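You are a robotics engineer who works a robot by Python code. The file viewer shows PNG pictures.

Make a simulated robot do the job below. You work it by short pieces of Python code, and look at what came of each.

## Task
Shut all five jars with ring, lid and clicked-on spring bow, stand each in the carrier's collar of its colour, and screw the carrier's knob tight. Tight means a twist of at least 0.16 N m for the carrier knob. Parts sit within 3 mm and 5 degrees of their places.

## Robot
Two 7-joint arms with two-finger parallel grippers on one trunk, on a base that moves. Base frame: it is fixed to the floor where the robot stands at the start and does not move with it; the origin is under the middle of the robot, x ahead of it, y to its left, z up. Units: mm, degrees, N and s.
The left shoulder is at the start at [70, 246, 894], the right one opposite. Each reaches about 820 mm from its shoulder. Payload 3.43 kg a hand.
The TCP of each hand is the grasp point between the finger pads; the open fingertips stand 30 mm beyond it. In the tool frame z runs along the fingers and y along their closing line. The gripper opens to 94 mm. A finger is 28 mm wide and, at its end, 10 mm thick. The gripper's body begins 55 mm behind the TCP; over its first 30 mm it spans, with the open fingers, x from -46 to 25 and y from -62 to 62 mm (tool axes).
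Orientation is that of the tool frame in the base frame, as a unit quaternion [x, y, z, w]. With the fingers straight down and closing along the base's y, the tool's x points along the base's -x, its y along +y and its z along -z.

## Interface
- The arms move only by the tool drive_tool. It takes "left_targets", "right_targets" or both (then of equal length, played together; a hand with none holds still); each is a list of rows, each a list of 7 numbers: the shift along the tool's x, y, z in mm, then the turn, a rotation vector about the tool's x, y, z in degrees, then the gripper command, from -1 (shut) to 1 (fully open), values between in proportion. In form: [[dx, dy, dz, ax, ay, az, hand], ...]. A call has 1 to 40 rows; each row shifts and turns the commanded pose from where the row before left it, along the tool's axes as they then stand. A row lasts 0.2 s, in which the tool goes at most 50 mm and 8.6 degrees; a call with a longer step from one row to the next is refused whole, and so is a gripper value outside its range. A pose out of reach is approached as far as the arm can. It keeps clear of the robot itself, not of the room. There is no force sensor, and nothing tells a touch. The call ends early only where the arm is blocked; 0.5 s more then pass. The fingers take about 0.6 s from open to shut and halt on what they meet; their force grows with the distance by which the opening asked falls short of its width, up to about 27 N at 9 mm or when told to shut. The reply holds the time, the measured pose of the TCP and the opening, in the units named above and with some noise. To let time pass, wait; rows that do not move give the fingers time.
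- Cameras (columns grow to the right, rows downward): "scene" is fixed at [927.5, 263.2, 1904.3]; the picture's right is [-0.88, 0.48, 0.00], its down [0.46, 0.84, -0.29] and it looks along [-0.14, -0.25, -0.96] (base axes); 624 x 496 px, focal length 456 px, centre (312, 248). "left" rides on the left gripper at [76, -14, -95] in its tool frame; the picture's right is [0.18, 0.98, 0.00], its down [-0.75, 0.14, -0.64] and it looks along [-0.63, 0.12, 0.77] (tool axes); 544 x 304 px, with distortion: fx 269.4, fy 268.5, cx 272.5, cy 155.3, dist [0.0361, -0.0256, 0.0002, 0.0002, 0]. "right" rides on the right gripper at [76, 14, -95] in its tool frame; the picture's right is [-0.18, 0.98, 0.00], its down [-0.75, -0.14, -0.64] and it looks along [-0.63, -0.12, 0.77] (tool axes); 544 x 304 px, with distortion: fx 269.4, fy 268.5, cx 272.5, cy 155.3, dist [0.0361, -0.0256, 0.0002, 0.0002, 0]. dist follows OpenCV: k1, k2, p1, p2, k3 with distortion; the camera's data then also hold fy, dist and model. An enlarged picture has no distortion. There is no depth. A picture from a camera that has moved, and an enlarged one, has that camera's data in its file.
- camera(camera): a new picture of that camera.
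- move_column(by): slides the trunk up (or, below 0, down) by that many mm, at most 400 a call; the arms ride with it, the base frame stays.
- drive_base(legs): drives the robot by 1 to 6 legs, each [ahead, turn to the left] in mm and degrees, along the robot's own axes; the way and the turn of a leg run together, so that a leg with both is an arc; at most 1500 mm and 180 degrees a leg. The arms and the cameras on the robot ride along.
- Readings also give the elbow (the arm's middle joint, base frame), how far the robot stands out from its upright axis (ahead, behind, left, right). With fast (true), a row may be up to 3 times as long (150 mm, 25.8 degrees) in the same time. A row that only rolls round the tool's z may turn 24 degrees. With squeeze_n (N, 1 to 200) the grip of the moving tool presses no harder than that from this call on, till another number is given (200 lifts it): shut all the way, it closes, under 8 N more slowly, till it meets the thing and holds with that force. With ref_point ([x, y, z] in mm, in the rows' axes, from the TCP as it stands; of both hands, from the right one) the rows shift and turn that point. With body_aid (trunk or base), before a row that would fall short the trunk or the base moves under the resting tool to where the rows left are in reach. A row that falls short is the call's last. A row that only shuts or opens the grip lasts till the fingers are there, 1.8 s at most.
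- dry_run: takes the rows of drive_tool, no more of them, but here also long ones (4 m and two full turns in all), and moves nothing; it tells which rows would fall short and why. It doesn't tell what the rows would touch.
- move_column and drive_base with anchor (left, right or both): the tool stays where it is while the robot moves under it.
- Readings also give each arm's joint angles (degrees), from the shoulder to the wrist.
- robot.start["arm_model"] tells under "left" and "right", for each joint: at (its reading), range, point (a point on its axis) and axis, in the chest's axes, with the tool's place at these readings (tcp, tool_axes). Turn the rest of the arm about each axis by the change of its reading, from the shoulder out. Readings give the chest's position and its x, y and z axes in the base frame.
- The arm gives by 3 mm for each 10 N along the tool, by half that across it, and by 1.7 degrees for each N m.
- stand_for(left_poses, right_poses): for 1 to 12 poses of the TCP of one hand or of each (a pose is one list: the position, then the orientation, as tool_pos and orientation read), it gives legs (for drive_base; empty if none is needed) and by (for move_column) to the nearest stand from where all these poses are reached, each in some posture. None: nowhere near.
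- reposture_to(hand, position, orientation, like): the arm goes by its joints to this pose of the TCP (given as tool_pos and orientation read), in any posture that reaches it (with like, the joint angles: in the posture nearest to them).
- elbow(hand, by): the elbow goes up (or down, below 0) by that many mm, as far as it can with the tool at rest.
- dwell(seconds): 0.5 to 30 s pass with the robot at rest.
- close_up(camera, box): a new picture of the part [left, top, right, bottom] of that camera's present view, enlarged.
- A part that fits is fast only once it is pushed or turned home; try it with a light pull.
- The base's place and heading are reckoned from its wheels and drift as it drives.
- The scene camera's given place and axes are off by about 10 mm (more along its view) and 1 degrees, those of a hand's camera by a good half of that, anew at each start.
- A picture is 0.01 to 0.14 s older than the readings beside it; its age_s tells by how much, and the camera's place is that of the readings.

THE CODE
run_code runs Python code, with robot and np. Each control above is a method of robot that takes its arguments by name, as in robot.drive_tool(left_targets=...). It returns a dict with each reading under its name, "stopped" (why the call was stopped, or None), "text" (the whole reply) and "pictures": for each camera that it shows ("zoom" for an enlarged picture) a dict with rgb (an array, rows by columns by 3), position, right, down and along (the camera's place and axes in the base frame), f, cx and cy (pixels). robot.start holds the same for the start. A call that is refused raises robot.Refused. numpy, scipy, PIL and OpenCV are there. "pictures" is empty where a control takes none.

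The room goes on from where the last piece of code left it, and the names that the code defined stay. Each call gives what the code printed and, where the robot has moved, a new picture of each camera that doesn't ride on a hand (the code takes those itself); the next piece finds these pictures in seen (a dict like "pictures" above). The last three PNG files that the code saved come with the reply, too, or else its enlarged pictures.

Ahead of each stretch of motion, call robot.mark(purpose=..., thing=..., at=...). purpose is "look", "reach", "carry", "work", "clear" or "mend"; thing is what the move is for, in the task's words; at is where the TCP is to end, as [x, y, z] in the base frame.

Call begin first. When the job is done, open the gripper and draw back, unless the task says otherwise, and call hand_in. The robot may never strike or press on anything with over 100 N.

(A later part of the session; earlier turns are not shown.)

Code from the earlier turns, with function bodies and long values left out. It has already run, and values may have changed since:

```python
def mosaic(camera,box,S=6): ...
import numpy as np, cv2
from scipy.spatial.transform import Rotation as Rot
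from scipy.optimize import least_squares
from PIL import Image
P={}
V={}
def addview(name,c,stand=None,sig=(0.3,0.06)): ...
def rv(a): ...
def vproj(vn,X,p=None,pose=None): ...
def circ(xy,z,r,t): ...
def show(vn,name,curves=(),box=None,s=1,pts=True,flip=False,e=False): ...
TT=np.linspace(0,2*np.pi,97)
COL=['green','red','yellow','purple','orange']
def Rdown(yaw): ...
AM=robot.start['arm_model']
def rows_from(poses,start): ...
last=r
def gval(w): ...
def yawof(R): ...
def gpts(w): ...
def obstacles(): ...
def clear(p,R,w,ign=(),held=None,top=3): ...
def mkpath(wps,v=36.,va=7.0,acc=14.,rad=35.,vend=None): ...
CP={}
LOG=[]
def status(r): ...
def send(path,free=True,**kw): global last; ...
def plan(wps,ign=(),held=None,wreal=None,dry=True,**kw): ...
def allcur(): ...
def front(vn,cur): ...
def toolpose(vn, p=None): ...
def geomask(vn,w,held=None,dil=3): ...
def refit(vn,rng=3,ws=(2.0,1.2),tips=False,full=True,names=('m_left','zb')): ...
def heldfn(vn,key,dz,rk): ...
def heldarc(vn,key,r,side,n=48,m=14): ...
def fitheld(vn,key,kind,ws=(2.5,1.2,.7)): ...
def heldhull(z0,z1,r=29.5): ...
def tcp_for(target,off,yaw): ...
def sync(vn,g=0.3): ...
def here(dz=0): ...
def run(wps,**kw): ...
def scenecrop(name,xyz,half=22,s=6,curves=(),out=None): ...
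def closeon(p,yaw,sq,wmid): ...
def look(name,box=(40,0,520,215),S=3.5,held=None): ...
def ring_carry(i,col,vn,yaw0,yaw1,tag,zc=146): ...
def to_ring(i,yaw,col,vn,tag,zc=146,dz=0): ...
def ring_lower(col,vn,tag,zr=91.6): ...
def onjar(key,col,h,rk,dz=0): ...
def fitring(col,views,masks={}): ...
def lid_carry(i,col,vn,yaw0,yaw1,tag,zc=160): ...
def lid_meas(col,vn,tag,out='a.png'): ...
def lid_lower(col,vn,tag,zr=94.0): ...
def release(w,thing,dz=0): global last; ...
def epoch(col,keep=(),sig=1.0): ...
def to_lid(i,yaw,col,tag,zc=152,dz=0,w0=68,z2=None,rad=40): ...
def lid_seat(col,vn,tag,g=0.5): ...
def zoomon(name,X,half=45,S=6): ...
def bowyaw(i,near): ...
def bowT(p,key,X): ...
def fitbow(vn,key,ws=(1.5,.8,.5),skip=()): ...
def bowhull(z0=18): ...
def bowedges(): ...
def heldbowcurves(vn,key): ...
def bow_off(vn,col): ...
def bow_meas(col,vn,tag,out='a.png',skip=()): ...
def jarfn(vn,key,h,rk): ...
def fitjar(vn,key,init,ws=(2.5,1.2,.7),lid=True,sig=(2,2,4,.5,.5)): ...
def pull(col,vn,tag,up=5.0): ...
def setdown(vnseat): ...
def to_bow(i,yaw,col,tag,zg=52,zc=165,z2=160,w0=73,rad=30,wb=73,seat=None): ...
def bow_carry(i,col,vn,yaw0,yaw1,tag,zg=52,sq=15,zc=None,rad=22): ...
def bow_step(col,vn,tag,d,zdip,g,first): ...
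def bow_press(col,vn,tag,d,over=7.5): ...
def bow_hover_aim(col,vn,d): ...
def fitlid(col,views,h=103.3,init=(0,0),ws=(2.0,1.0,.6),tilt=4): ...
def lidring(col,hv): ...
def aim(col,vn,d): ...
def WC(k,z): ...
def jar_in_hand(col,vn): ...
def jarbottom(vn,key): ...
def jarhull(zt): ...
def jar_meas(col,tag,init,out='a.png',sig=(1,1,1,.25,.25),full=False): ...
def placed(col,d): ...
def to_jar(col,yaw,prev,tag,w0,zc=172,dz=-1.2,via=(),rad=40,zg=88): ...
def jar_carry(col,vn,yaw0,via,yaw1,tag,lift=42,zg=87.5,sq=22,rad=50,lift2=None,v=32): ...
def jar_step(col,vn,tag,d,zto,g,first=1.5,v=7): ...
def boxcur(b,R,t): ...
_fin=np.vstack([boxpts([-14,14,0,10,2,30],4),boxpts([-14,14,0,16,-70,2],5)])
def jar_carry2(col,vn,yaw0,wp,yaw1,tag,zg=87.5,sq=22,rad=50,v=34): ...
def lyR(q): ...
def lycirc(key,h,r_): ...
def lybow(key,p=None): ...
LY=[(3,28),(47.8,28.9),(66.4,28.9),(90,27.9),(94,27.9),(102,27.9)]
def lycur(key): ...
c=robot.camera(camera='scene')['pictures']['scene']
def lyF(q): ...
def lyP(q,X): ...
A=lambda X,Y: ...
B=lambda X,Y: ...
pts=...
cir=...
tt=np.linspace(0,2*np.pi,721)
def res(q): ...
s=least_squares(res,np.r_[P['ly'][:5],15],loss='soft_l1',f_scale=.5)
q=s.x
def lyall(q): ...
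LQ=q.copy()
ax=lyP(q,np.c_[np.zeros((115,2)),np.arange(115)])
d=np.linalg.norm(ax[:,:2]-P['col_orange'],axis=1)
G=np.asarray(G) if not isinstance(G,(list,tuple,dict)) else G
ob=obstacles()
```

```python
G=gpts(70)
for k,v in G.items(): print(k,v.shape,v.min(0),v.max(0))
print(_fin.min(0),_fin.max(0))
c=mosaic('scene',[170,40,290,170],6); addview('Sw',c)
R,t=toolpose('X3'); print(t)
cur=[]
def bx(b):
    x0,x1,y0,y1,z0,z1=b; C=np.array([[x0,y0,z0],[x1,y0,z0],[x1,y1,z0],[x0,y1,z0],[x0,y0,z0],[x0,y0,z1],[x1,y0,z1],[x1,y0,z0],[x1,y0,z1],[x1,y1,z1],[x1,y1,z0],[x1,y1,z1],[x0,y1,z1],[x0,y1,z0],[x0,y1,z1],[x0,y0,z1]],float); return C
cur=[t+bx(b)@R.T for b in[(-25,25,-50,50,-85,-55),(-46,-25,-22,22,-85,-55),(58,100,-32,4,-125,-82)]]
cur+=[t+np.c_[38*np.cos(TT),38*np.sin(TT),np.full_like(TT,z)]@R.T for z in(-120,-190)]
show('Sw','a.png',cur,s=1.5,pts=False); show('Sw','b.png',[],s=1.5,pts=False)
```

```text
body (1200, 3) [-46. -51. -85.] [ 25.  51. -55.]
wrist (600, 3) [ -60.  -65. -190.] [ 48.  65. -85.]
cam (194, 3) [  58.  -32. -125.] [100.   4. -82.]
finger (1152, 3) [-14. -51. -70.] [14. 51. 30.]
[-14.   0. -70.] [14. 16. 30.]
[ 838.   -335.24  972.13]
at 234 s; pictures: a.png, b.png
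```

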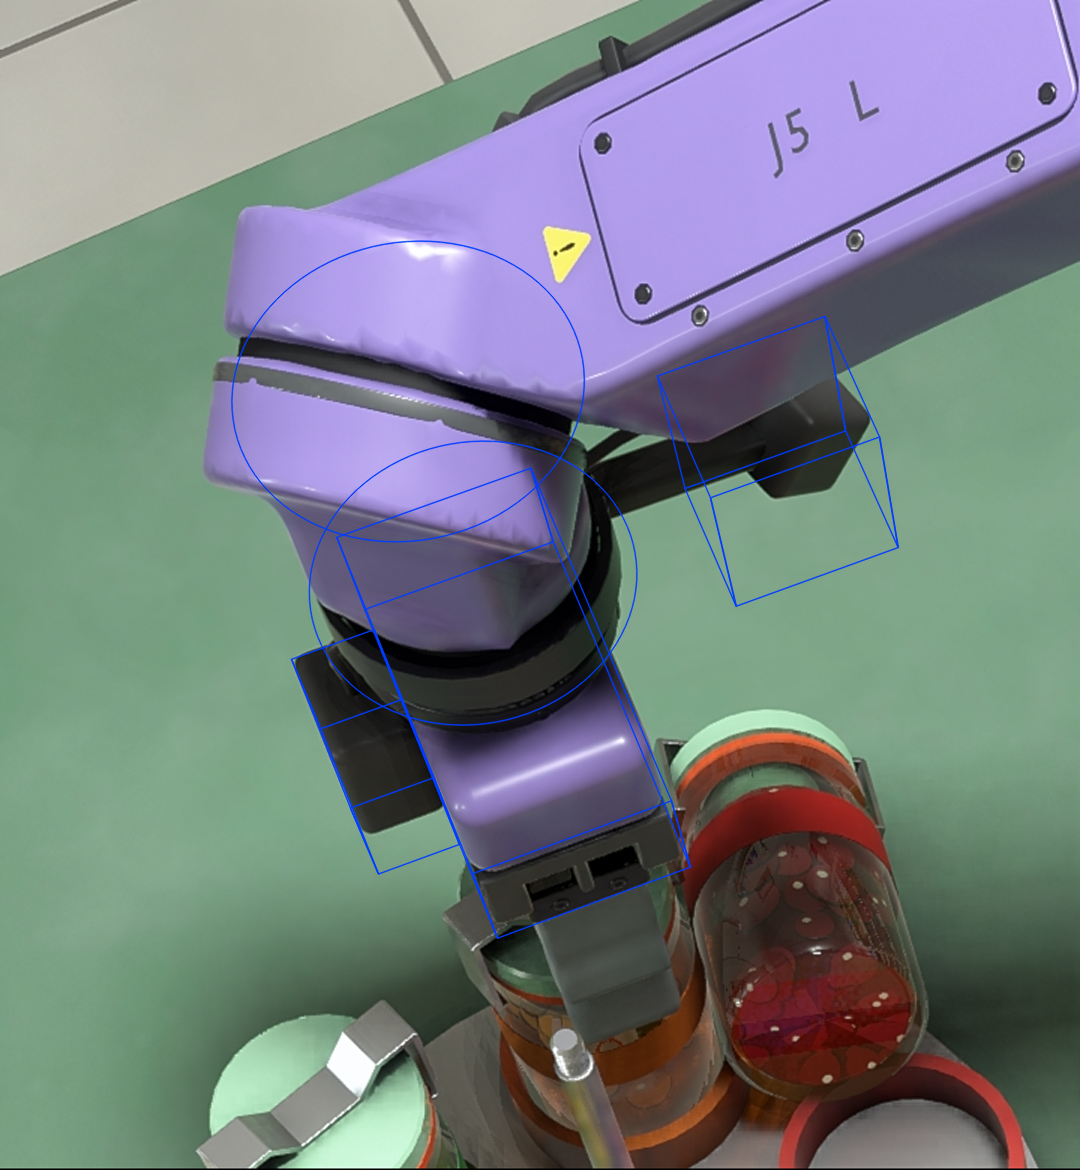

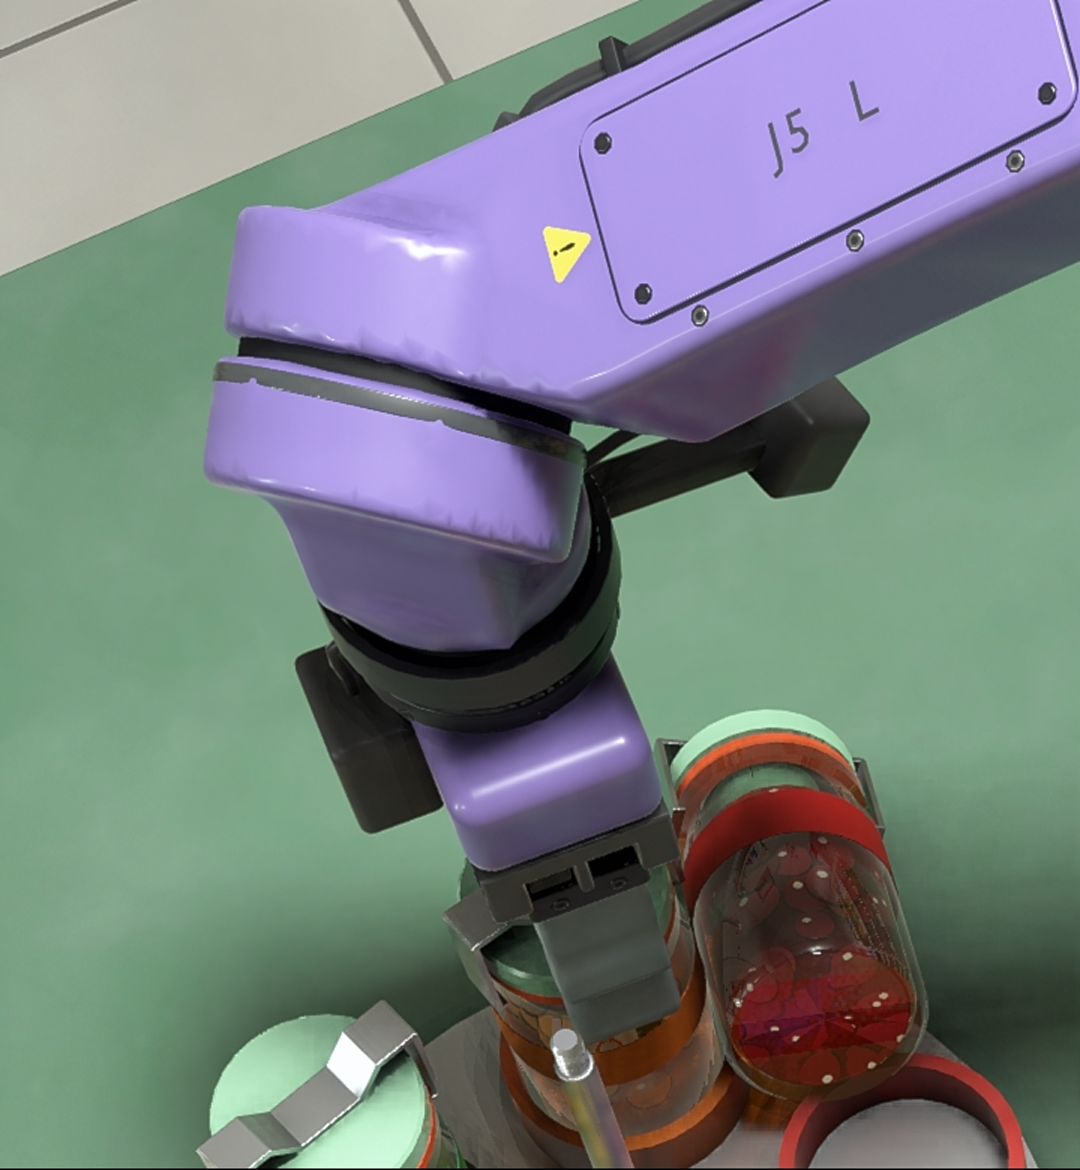

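```python
from scipy.spatial.transform import Slerp
ZT=850.0
def jarpts(bow=None):
    t=np.linspace(0,2*np.pi,48,endpoint=False)
    X=[np.c_[r_*np.cos(t),r_*np.sin(t),np.full_like(t,h)] for h,r_ in[(0,26.3),(0,14),(3,28.6),(12,28.6),(21,28.6),(30,28.6),(39,28.6),(48.5,29.1),(58,29.1),(67,29.1),(81,27.9),(91,27.9),(102.6,27.9),(102.6,14)]]
    if bow is not None:
        Bp=np.array([(x,y,z) for y in(-7,0,7) for x,z in[(s*31.2,z) for s in(-1,1) for z in np.linspace(79.5,113.6,8)]+[(x,113.6) for x in np.linspace(-31,31,13)]])
        X.append(Bp@rv(np.array([0,0,bow])).T)
    return np.vstack(X)
def gpts2(w):
    G=gpts(w); F=_fin.copy()
    F=F[F[:,1]<=np.interp(F[:,2],[-70,-10,8,30],[16,16,13,10.5])+.01]
    tipf=np.array([(x,y,z) for x in np.linspace(-14,14,8) for y in(0,3.5,7,10.5) for z in(15,22,30)])
    F=np.vstack([F,tipf]); F=F+[0,w/2,0]
    G['finger']=np.vstack([F,F*[1,-1,1]]); return G
def dcyl(X,xy,r,z1,z0=None,ri=None):
    d=np.linalg.norm(X[:,:2]-xy,axis=1); dr=d-r
    if ri is not None: dr=np.maximum(dr,ri-d)
    dz=X[:,2]-z1
    if z0 is not None: dz=np.maximum(dz,z0-X[:,2])
    return np.where((dr>0)&(dz>0),np.hypot(dr,dz),np.maximum(dr,dz))
def djar(Y,bow=None):
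    """distance of points in a jar's own frame"""
    z=np.zeros(2); d=np.minimum.reduce([dcyl(Y,z,28.6,48.5,0),dcyl(Y,z,29.1,67.2,48.5),dcyl(Y,z,27.9,102.6,67)])
    if bow is None: return np.minimum(d,dcyl(Y,z,32,113.6,79.5))
    return np.minimum(d,dbow(Y,bow))
def dbow(Y,bow):
    Z=Y@rv(np.array([0,0,bow])); e=np.abs(Z-[0,0,96.5])-[31.2,7,17.1]
    return np.linalg.norm(np.maximum(e,0),axis=1)+np.minimum(e.max(1),0)
JW={}   # jars in the world: name -> (bottom, R, bow angle or None)
for n in('green','yellow','purple'): JW[n]=(np.r_[P['jc_'+n],854.6],np.eye(3),None)
JW['red']=(LQ[:3],lyF(np.r_[LQ[:5],0]),LQ[5])
def clear2(p,R,w,held=None,ign=(),top=3):
    G=gpts2(w)
    if held is not None: G['held']=held
    out=[]
    for k,X in G.items():
        X=p+X@R.T; D={'table':X[:,2]-ZT,'plate':dcyl(X,P['car'],112.8,P['zc'][0]),'post':dcyl(X,P['car'],5.5,1012)}
        m=(X[:,1]>-112)&(X[:,0]>685)&(X[:,0]<1030)
        if m.any(): D['board']=X[m,2]-P['zb'][0]
        for n in COL: D['col_'+n]=dcyl(X,P['col_'+n],34.4,874.5,ri=29.9)
        for n,(b,F,bw) in JW.items(): D['jar_'+n]=djar((X-b)@F,bw)
        out+=[(round(float(d.min()),1),k+'.'+n) for n,d in D.items() if k+'.'+n not in ign and n not in ign]
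    return sorted(out)[:top]
def grasp_pose(q,s0,al,ph,d):
    F=lyF(np.r_[q[:5],ph]); u,w,a=F.T; al=np.radians(al)
    z=-np.cos(al)*w-np.sin(al)*a; x=np.cos(al)*a-np.sin(al)*w; R=np.stack([x,np.cross(z,x),z],1)
    return q[:3]+s0*a-(30-d)*z,R
def place_pose(xy,zb_,az,s0,al,d):
    h=np.array([np.cos(np.radians(az)),np.sin(np.radians(az)),0]); a=np.array([0,0,1.]); al=np.radians(al)
    z=np.cos(al)*h-np.sin(al)*a; x=np.cos(al)*a+np.sin(al)*h; R=np.stack([x,np.cross(z,x),z],1)
    return np.r_[xy,zb_+s0]-(30-d)*z,R
JW['orange']=(np.array([880,-407,850.]),np.eye(3),-6.)
for s0,al,ph,d in[(52,25,12,20),(52,20,10,20),(52,30,12,20),(54,25,15,18),(54,20,15,18),(52,25,8,18),(50,25,10,18)]:
    p,R=grasp_pose(LQ,s0,al,ph,d); b,F,bw=JW['red']
    fb=dbow((p+gpts2(57)['finger']@R.T-b)@F,bw).min()
    print((s0,al,ph,d),clear2(p,R,67,ign=('finger.jar_red',)),'bow %.1f'%fb)
    pp,Rp=place_pose(P['col_red'],854.6,-30,s0,al,d); print('      place',clear2(pp,Rp,67,ign=('jar_red',)))
gp,gR=grasp_pose(LQ,52,25,12,20)
for az in(-70,-50,-30,-10,10):
    pp,Rp=place_pose(P['col_red'],854.6,az,52,25,20)
    o=np.array([880,-407,959.]); seq=[(here(24),CP['R'],-1),(o+[0,0,35],CP['R'],-1),(o,CP['R'],-1),(o+[0,0,45],CP['R'],0),(gp-60*gR[:,2]+[0,0,20],gR,0),(gp,gR,0),(gp+[0,0,60],gR,-1),(pp+[-10,0,50],Rp,-1),(pp,Rp,-1)]
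    print(az,robot.dry_run(left_targets=rows_from(seq,(CP['p'],CP['R'])))['text'])
```

```text
(52, 25, 12, 20) [(2.1, 'finger.col_orange'), (8.3, 'finger.table'), (16.3, 'finger.plate')] bow 5.2
      place [(11.0, 'finger.col_red'), (15.1, 'finger.col_purple'), (15.4, 'finger.jar_purple')]
(52, 20, 10, 20) [(0.5, 'finger.col_orange'), (9.4, 'finger.table'), (17.6, 'finger.plate')] bow 6.7
      place [(12.3, 'finger.col_red'), (16.0, 'finger.jar_purple'), (16.1, 'finger.col_purple')]
(52, 30, 12, 20) [(3.2, 'finger.col_orange'), (8.6, 'finger.table'), (15.5, 'finger.plate')] bow 2.7
      place [(10.0, 'finger.col_red'), (14.0, 'finger.jar_purple'), (14.4, 'finger.col_purple')]
(54, 25, 15, 18) [(2.1, 'finger.col_orange'), (7.2, 'finger.table'), (16.9, 'finger.plate')] bow 4.1
      place [(13.8, 'finger.col_red'), (15.6, 'finger.jar_purple'), (17.3, 'finger.col_purple')]
(54, 20, 15, 18) [(1.8, 'finger.col_orange'), (7.2, 'finger.table'), (17.4, 'finger.plate')] bow 5.6
      place [(14.8, 'finger.col_red'), (16.0, 'finger.jar_purple'), (18.1, 'finger.col_purple')]
(52, 25, 8, 18) [(0.7, 'finger.col_orange'), (12.3, 'finger.table'), (18.1, 'finger.plate')] bow 4.5
      place [(11.8, 'finger.col_red'), (15.7, 'finger.col_purple'), (16.0, 'finger.jar_purple')]
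(50, 25, 10, 18) [(2.8, 'finger.col_orange'), (11.6, 'finger.table'), (18.6, 'finger.plate')] bow 6.5
      place [(9.8, 'finger.col_red'), (14.3, 'finger.col_purple'), (16.0, 'finger.jar_purple')]
-70 every row is in reach
-50 every row is in reach
-30 every row is in reach
-10 left hand would fall short: row 8, 9 (row 8: the arm would meet the robot's body; short by 70.0 mm and 104.0 degrees; another posture of the arm reaches the last pose; with body_aid the robot looks for a place from which the rows are in reach)
10 left hand would fall short: row 8, 9 (row 8: the arm would meet the robot's body; short by 72.0 mm and 118.0 degrees; another posture of the arm reaches the last pose; with body_aid the robot looks for a place from which the rows are in reach)
at 234 s; pictures: scene
```

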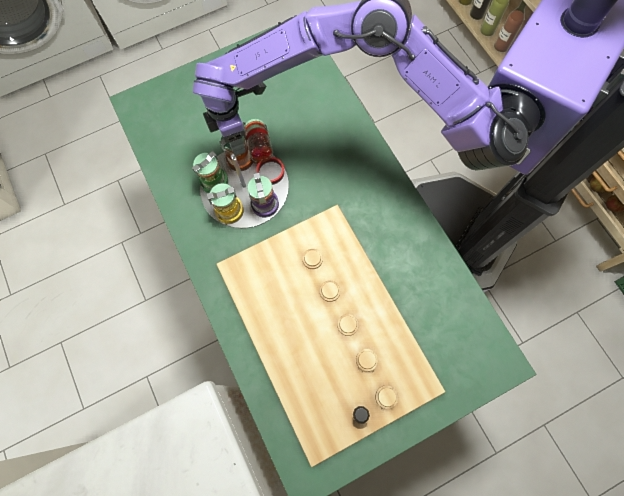

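```python
def mk2(wps,**kw):
    """wps: (p,R,w); smooth path with general orientation, from the commanded pose"""
    Rs=[CP['R']]+[w[1] for w in wps]; s=[0.]
    for a,b in zip(Rs,Rs[1:]): s.append(s[-1]+max(1e-3,np.degrees(Rot.from_matrix(a.T@b).magnitude())))
    sl=Slerp(s,Rot.from_matrix(np.array(Rs)))
    W_=[(np.array(CP['p'],float),0.,float(CP['w']))]+[(np.array(p,float),s[i+1],float(w)) for i,(p,R,w) in enumerate(wps)]
    return [(np.array(p),sl(np.clip(y,0,s[-1])).as_matrix(),w) for p,y,w in mkpath(W_,**kw)]
def plan2(wps,held=None,ign=(),wreal=None,show_=True,**kw):
    path=mk2(wps,**kw); pr=(CP['p'],CP['R']); cl=[]
    for i,(p,R,w) in enumerate(path):
        sl=Slerp([0,1],Rot.from_matrix(np.array([pr[1],R])))
        for f in(.5,1):
            c=clear2(pr[0]+(p-pr[0])*f,sl(f).as_matrix(),wreal or max(w,1),held,ign,top=2); cl+=[(a,b,i) for a,b in c]
        pr=(p,R)
    best={}
    for a,b,i in sorted(cl): best.setdefault(b,(a,i))
    rows=rows_from([(p,R,gval(w)) for p,R,w in path],(CP['p'],CP['R']))
    msg=robot.dry_run(left_targets=rows[:40])['text']
    A=np.array(rows); print(len(rows),'rows; max step %.1f mm %.1f deg;'%(np.linalg.norm(A[:,:3],axis=1).max(),np.linalg.norm(A[:,3:6],axis=1).max()),list(best.items())[:5],msg)
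    return path,min(cl)[0],'every row' in msg
def send2(path,**kw):
    global last
    rows=rows_from([(p,R,gval(w)) for p,R,w in path],(CP['p'],CP['R']))
    for i in range(0,len(rows),40):
        last=robot.drive_tool(left_targets=rows[i:i+40],**kw)
        if last['stopped']: print('STOPPED',last['text']); break
    p,R,w=path[-1]; CP.update(p=np.array(p,float),R=R,w=w,yaw=yawof(R))
    Rm=Rot.from_quat(last['left_orientation']).as_matrix()
    print('t',last['t'],'pos',last['left_tool_pos'],'err',np.array(last['left_tool_pos'])-p,np.degrees(Rot.from_matrix(Rm@R.T).as_rotvec()),'w',last['left_grip_width'],'q',np.round(last['left_joint angles']),'elbow',last['left_elbow'],'chz',last['chest position'][2])
print(gval(0),gval(70),last['left_elbow'])
JW.pop('orange',None)
heldO=jarpts(0)*[1,1,-1]+[0,0,111.3]
o=np.array([880,-407,959.5]); R0=Rdown(-6)
pth,c,ok=plan2([(here(28)+[1,-.5,0],R0,0),(np.r_[o[:2],CP['p'][2]+28],R0,0),(o+[0,0,7],R0,0),(o,R0,0)],held=heldO,wreal=55,v=18,acc=6,rad=8)
for p,R,w in pth: print(p,w,clear2(p,R,55,heldO))
```

```text
-1.0 0.4846235418875928 [566.4, -196.4, 1301.7]
12 rows; max step 17.6 mm 0.0 deg; [('held.table', (-1.8, 11)), ('held.jar_red', (0.2, 0)), ('held.col_orange', (0.9, 1)), ('held.plate', (3.3, 10)), ('finger.jar_green', (21.8, 4))] every row is in reach
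[ 840.68 -335.81  974.16] 0.0 [(0.3, 'held.jar_red'), (1.1, 'held.col_orange'), (8.3, 'held.plate')]
[ 841.02 -335.98  983.76] 0.0 [(0.6, 'held.jar_red'), (1.2, 'held.col_orange'), (17.9, 'held.plate')]
[ 842.63 -338.33  996.67] 0.0 [(2.6, 'held.jar_red'), (10.9, 'held.col_orange'), (25.1, 'held.jar_green')]
[ 850.34 -352.43  998.3 ] 0.0 [(12.5, 'held.col_orange'), (12.9, 'held.jar_red'), (25.5, 'finger.jar_green')]
[ 858.76 -367.92  998.3 ] 0.0 [(12.5, 'held.col_orange'), (21.8, 'finger.jar_green'), (24.6, 'held.jar_red')]
[ 867.18 -383.41  998.3 ] 0.0 [(12.5, 'held.col_orange'), (23.6, 'finger.jar_green'), (32.4, 'held.plate')]
[ 875.6 -398.9  998.3] 0.0 [(17.1, 'held.col_orange'), (30.6, 'finger.jar_green'), (32.4, 'held.plate')]
[ 879.99 -406.98  991.03] 0.0 [(20.3, 'held.col_orange'), (25.8, 'held.plate'), (29.7, 'held.table')]
[ 880.   -407.    977.98] 0.0 [(13.3, 'held.plate'), (16.7, 'held.table'), (18.5, 'held.col_orange')]
[ 880.   -407.    968.37] 0.0 [(6.1, 'held.plate'), (7.1, 'held.table'), (18.5, 'held.col_orange')]
[ 880.   -407.    962.21] 0.0 [(0.9, 'held.table'), (3.3, 'held.plate'), (18.5, 'held.col_orange')]
[ 880.  -407.   959.5] 0.0 [(-1.8, 'held.table'), (3.3, 'held.plate'), (18.5, 'held.col_orange')]
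at 234 s; pictures: scene
```

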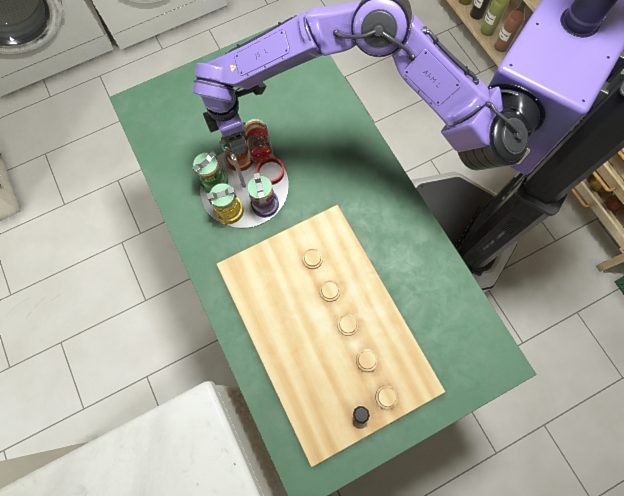

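```python
o=np.array([881,-409,959.5])
pth,c,ok=plan2([(here(31)+[.5,-.3,0],R0,0),(np.r_[o[:2],CP['p'][2]+28],R0,0),(o+[0,0,7],R0,0),(o,R0,0)],held=heldO,wreal=55,v=18,acc=6,rad=6)
assert ok
robot.mark(purpose='mend',thing='orange jar',at=[float(v) for v in o])
send2(pth,squeeze_n=200)
look('Y1',held=jarhull(20.5)); 
try: refit('Y1',full=False,names=())
except Exception as e: print('refit',e)
V['Y1']['occ']=geomask('Y1',V['Y1']['w'])
cur=fitjar('Y1','jY1',P['jX3'],ws=(1.5,1,.7),lid=False,sig=(1,1,2,.25,.25)); print(P['jX3'],'bottom',jarbottom('Y1','jY1'))
show('Y1','a.png',front('Y1',cur+lyall(LQ)+allcur()),flip=True,s=.9,pts=False)
c=mosaic('scene',[170,90,300,230],6); addview('Sn',c); show('Sn','b.png',lyall(LQ),s=1.3,pts=False)
```

```text
13 rows; max step 16.7 mm 0.0 deg; [('held.table', (-1.8, 12)), ('held.jar_red', (0.1, 1)), ('held.col_orange', (1.0, 1)), ('held.plate', (5.4, 11)), ('finger.jar_green', (22.0, 5))] every row is in reach
t 237.3 pos [878.8, -408.0, 966.7] err [-2.2  1.   7.2] [-0.5  -0.78 -0.31] w 55.0 q [105.   8. -32.  34.  56. -90.  58.] elbow [626.6, -195.9, 1211.2] chz 1160.6
Y1 coarse [ 0.5 -0.5  0. ] n 87 med 0.25 p90 0.97 v [-0.52 -0.12  0.36 -0.02 -0.    0.01] []
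jY1 [-1.01 -0.16 22.6  -1.14 -0.28] sd [0.38 0.17 1.06 0.23 0.22] n 47 med 0.37
[-0.94 -0.21 21.15 -1.13 -0.33] bottom [ 881.71 -405.96  854.67]
at 237 s; pictures: scene, a.png, b.png
```

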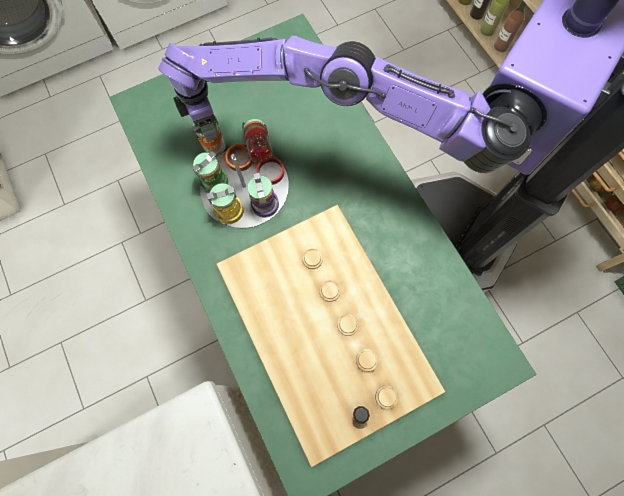

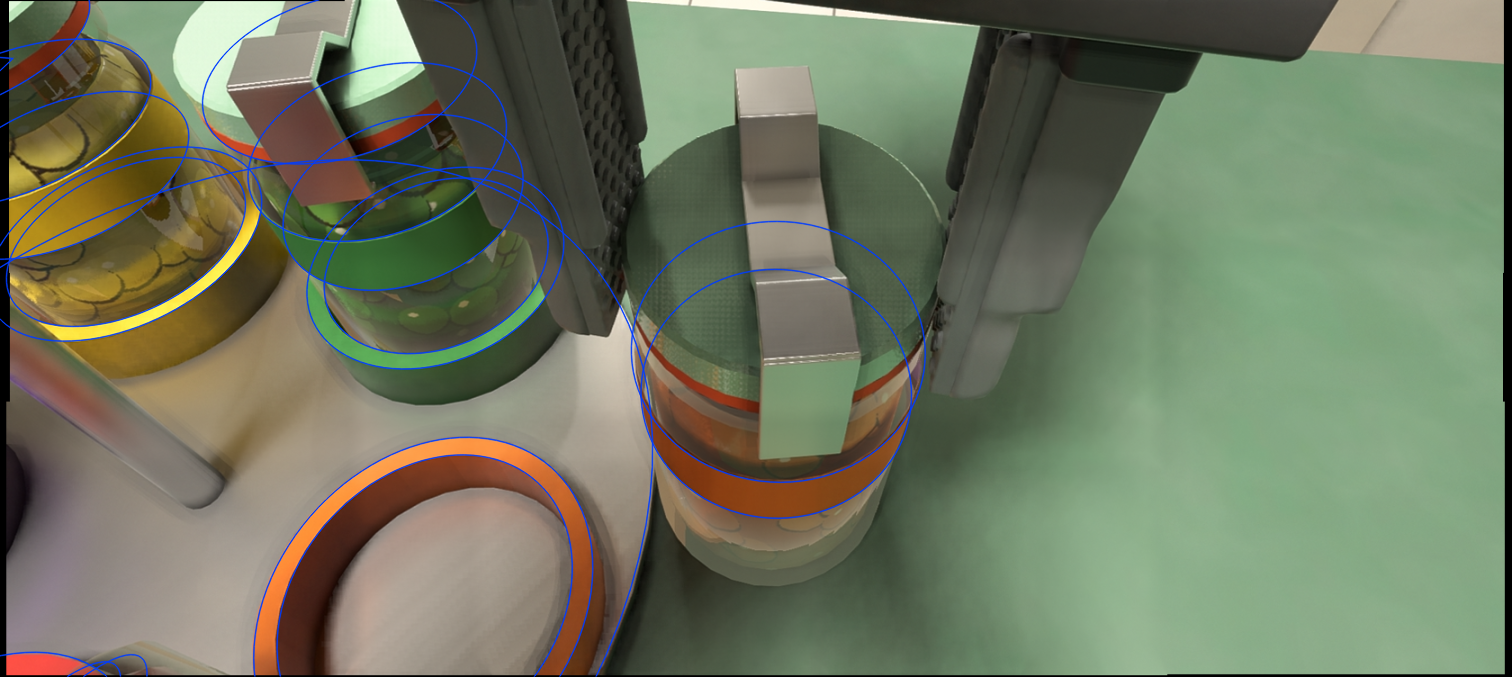

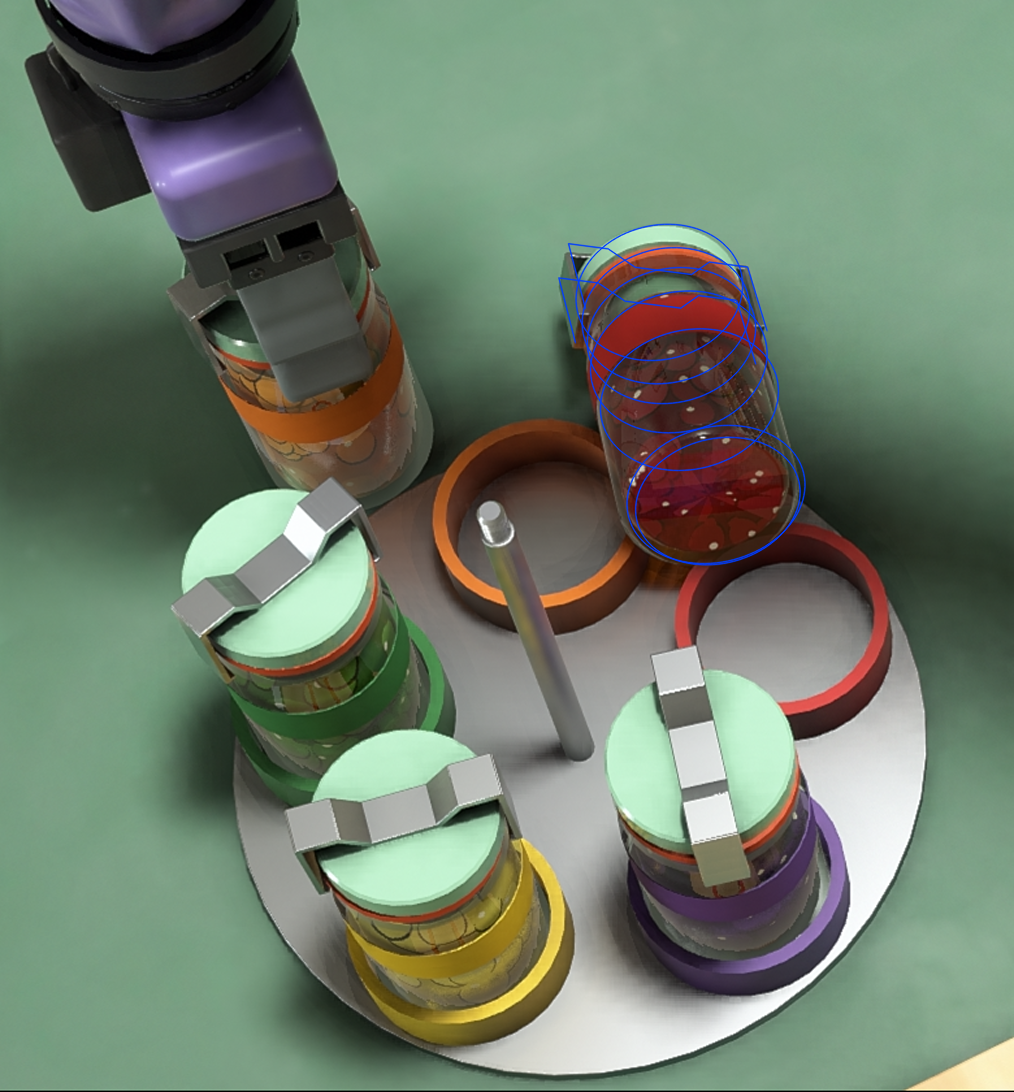

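```python
r=robot.camera(camera='left'); print(r['text'][:900])
c=r['pictures']['left']; print(c['position'],V['Y1']['position'])
print(len(LOG),LOG[-3:])
look('Y2',held=jarhull(20.5)); refit('Y2',full=False,names=()); print(toolpose('Y2')[1],toolpose('Y1')[1])
tb=[circ(P['car'],z,P['r_plate'][0],np.linspace(0,2*np.pi,400)) for z in(854.6,850.6)]
show('Y2','a.png',front('Y2',tb),box=(700,0,1150,330),s=3.5,flip=True,pts=False,e=True)
show('Y2','b.png',[],box=(700,0,1150,330),s=3.5,flip=True,pts=False,e=True)
```

```text
taken
[ 800.9 -411.7 1062.1] [ 800.9 -411.7 1062.1]
109 [(array([910.12, 246.9 , 944.43]), array([[-0.9 , -0.44,  0.  ],
       [-0.44,  0.9 ,  0.  ],
       [ 0.  ,  0.  , -1.  ]]), [910.1, 246.1, 946.5], [-0.224, 0.975, -0.002, 0.0], 70.3, [149.9, 46.7, -84.7, 82.1, 50.5, -63.5, -1.5]), (array([910.66, 247.12, 943.94]), array([[-0.9 , -0.44,  0.  ],
       [-0.44,  0.9 ,  0.  ],
       [ 0.  ,  0.  , -1.  ]]), [910.4, 246.4, 945.5], [-0.224, 0.975, 0.001, 0.001], 57.1, [149.7, 47.0, -84.6, 82.0, 50.4, -63.0, -1.7]), (array([ 840.54, -335.74,  970.3 ]), array([[-0.99,  0.1 ,  0.  ],
       [ 0.1 ,  0.99,  0.  ],
       [ 0.  ,  0.  , -1.  ]]), [838.4, -336.4, 972.3], [0.055, 0.998, -0.004, 0.001], 54.8, [123.4, -3.8, -36.5, 74.0, 57.2, -72.2, 37.1])]
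Y2 coarse [ 0.5 -0.5  0. ] n 87 med 0.26 p90 0.97 v [-0.52 -0.11  0.35 -0.02 -0.    0.01] []
[ 878.91 -406.5   967.23] [ 878.91 -406.51  967.24]
at 237 s; pictures: a.png, b.png
```

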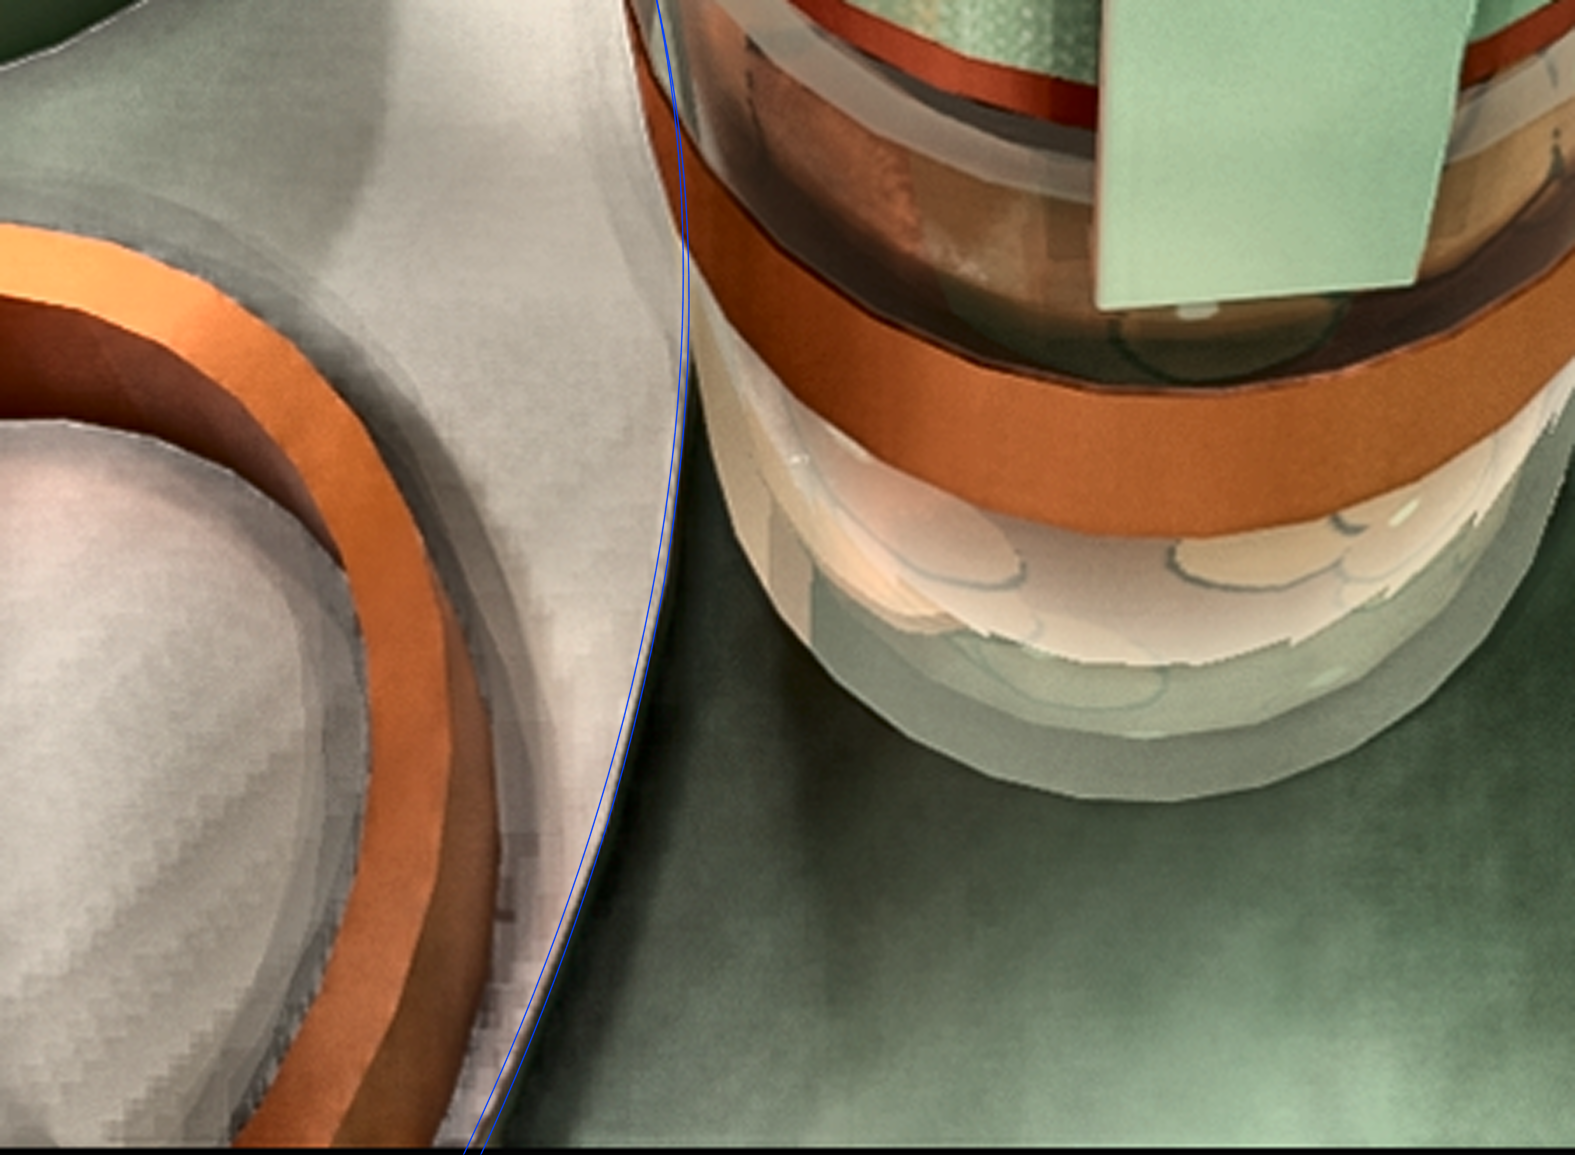

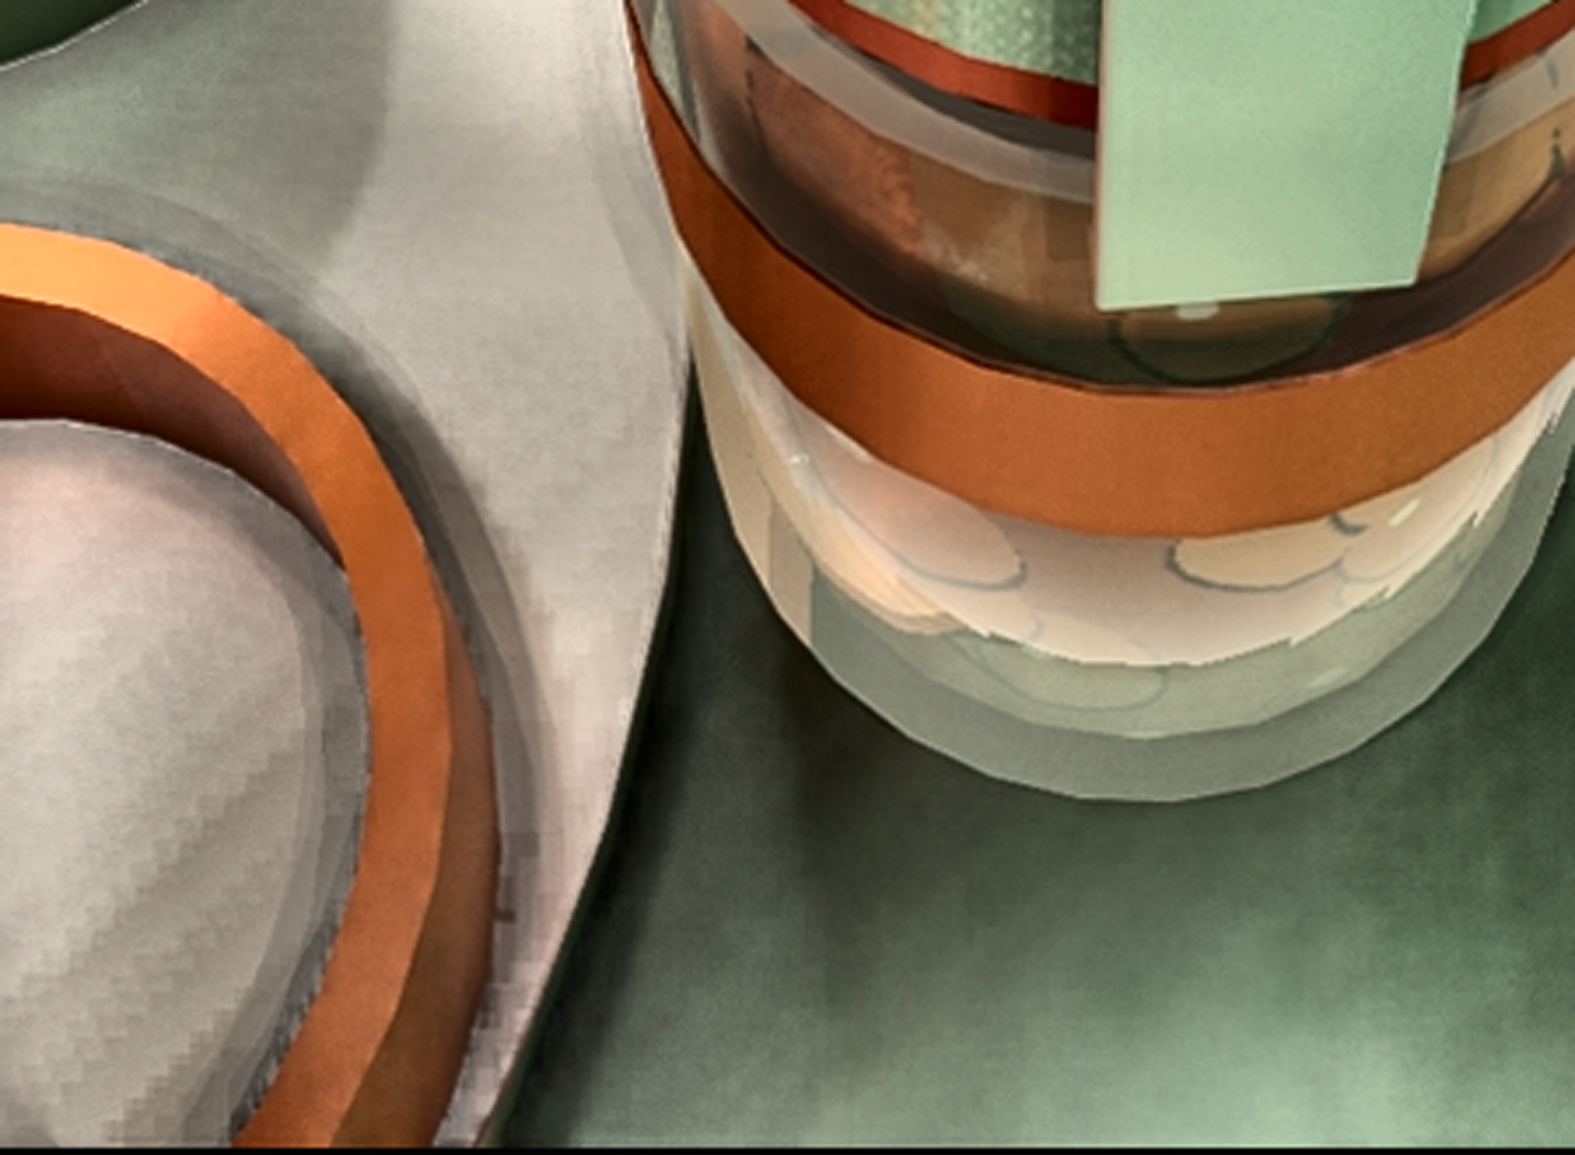

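```python
R,t=toolpose('Y2'); print(np.degrees(Rot.from_matrix(R@Rdown(-6).T).as_rotvec()), np.degrees(Rot.from_matrix(toolpose('X3')[0]@Rdown(-6).T).as_rotvec()))
T4=np.linspace(0,2*np.pi,400)
cur=[jarfn('Y1','jY1',h-90.8,rk)(P,T4) for h,rk in[(3,'r_band'),(48.5,'r_band'),(67.2,'r_band'),(102.6,'r_lid')]]+[circ(P['car'],854.6,112.8,T4)]
c=mosaic('scene',[190,110,240,170],12); addview('Sn2',c)
show('Sn2','a.png',cur,s=2,pts=False,e=True); show('Sn2','b.png',[],s=2,pts=False,e=True)
show('Y2','c.png',front('Y2',cur),box=(700,0,1150,330),s=3,flip=True,pts=False,e=True)
```

```text
[-0.46 -0.61 -0.22] [-0.64 -0.12 -0.25]
at 237 s; pictures: a.png, b.png, c.png
```

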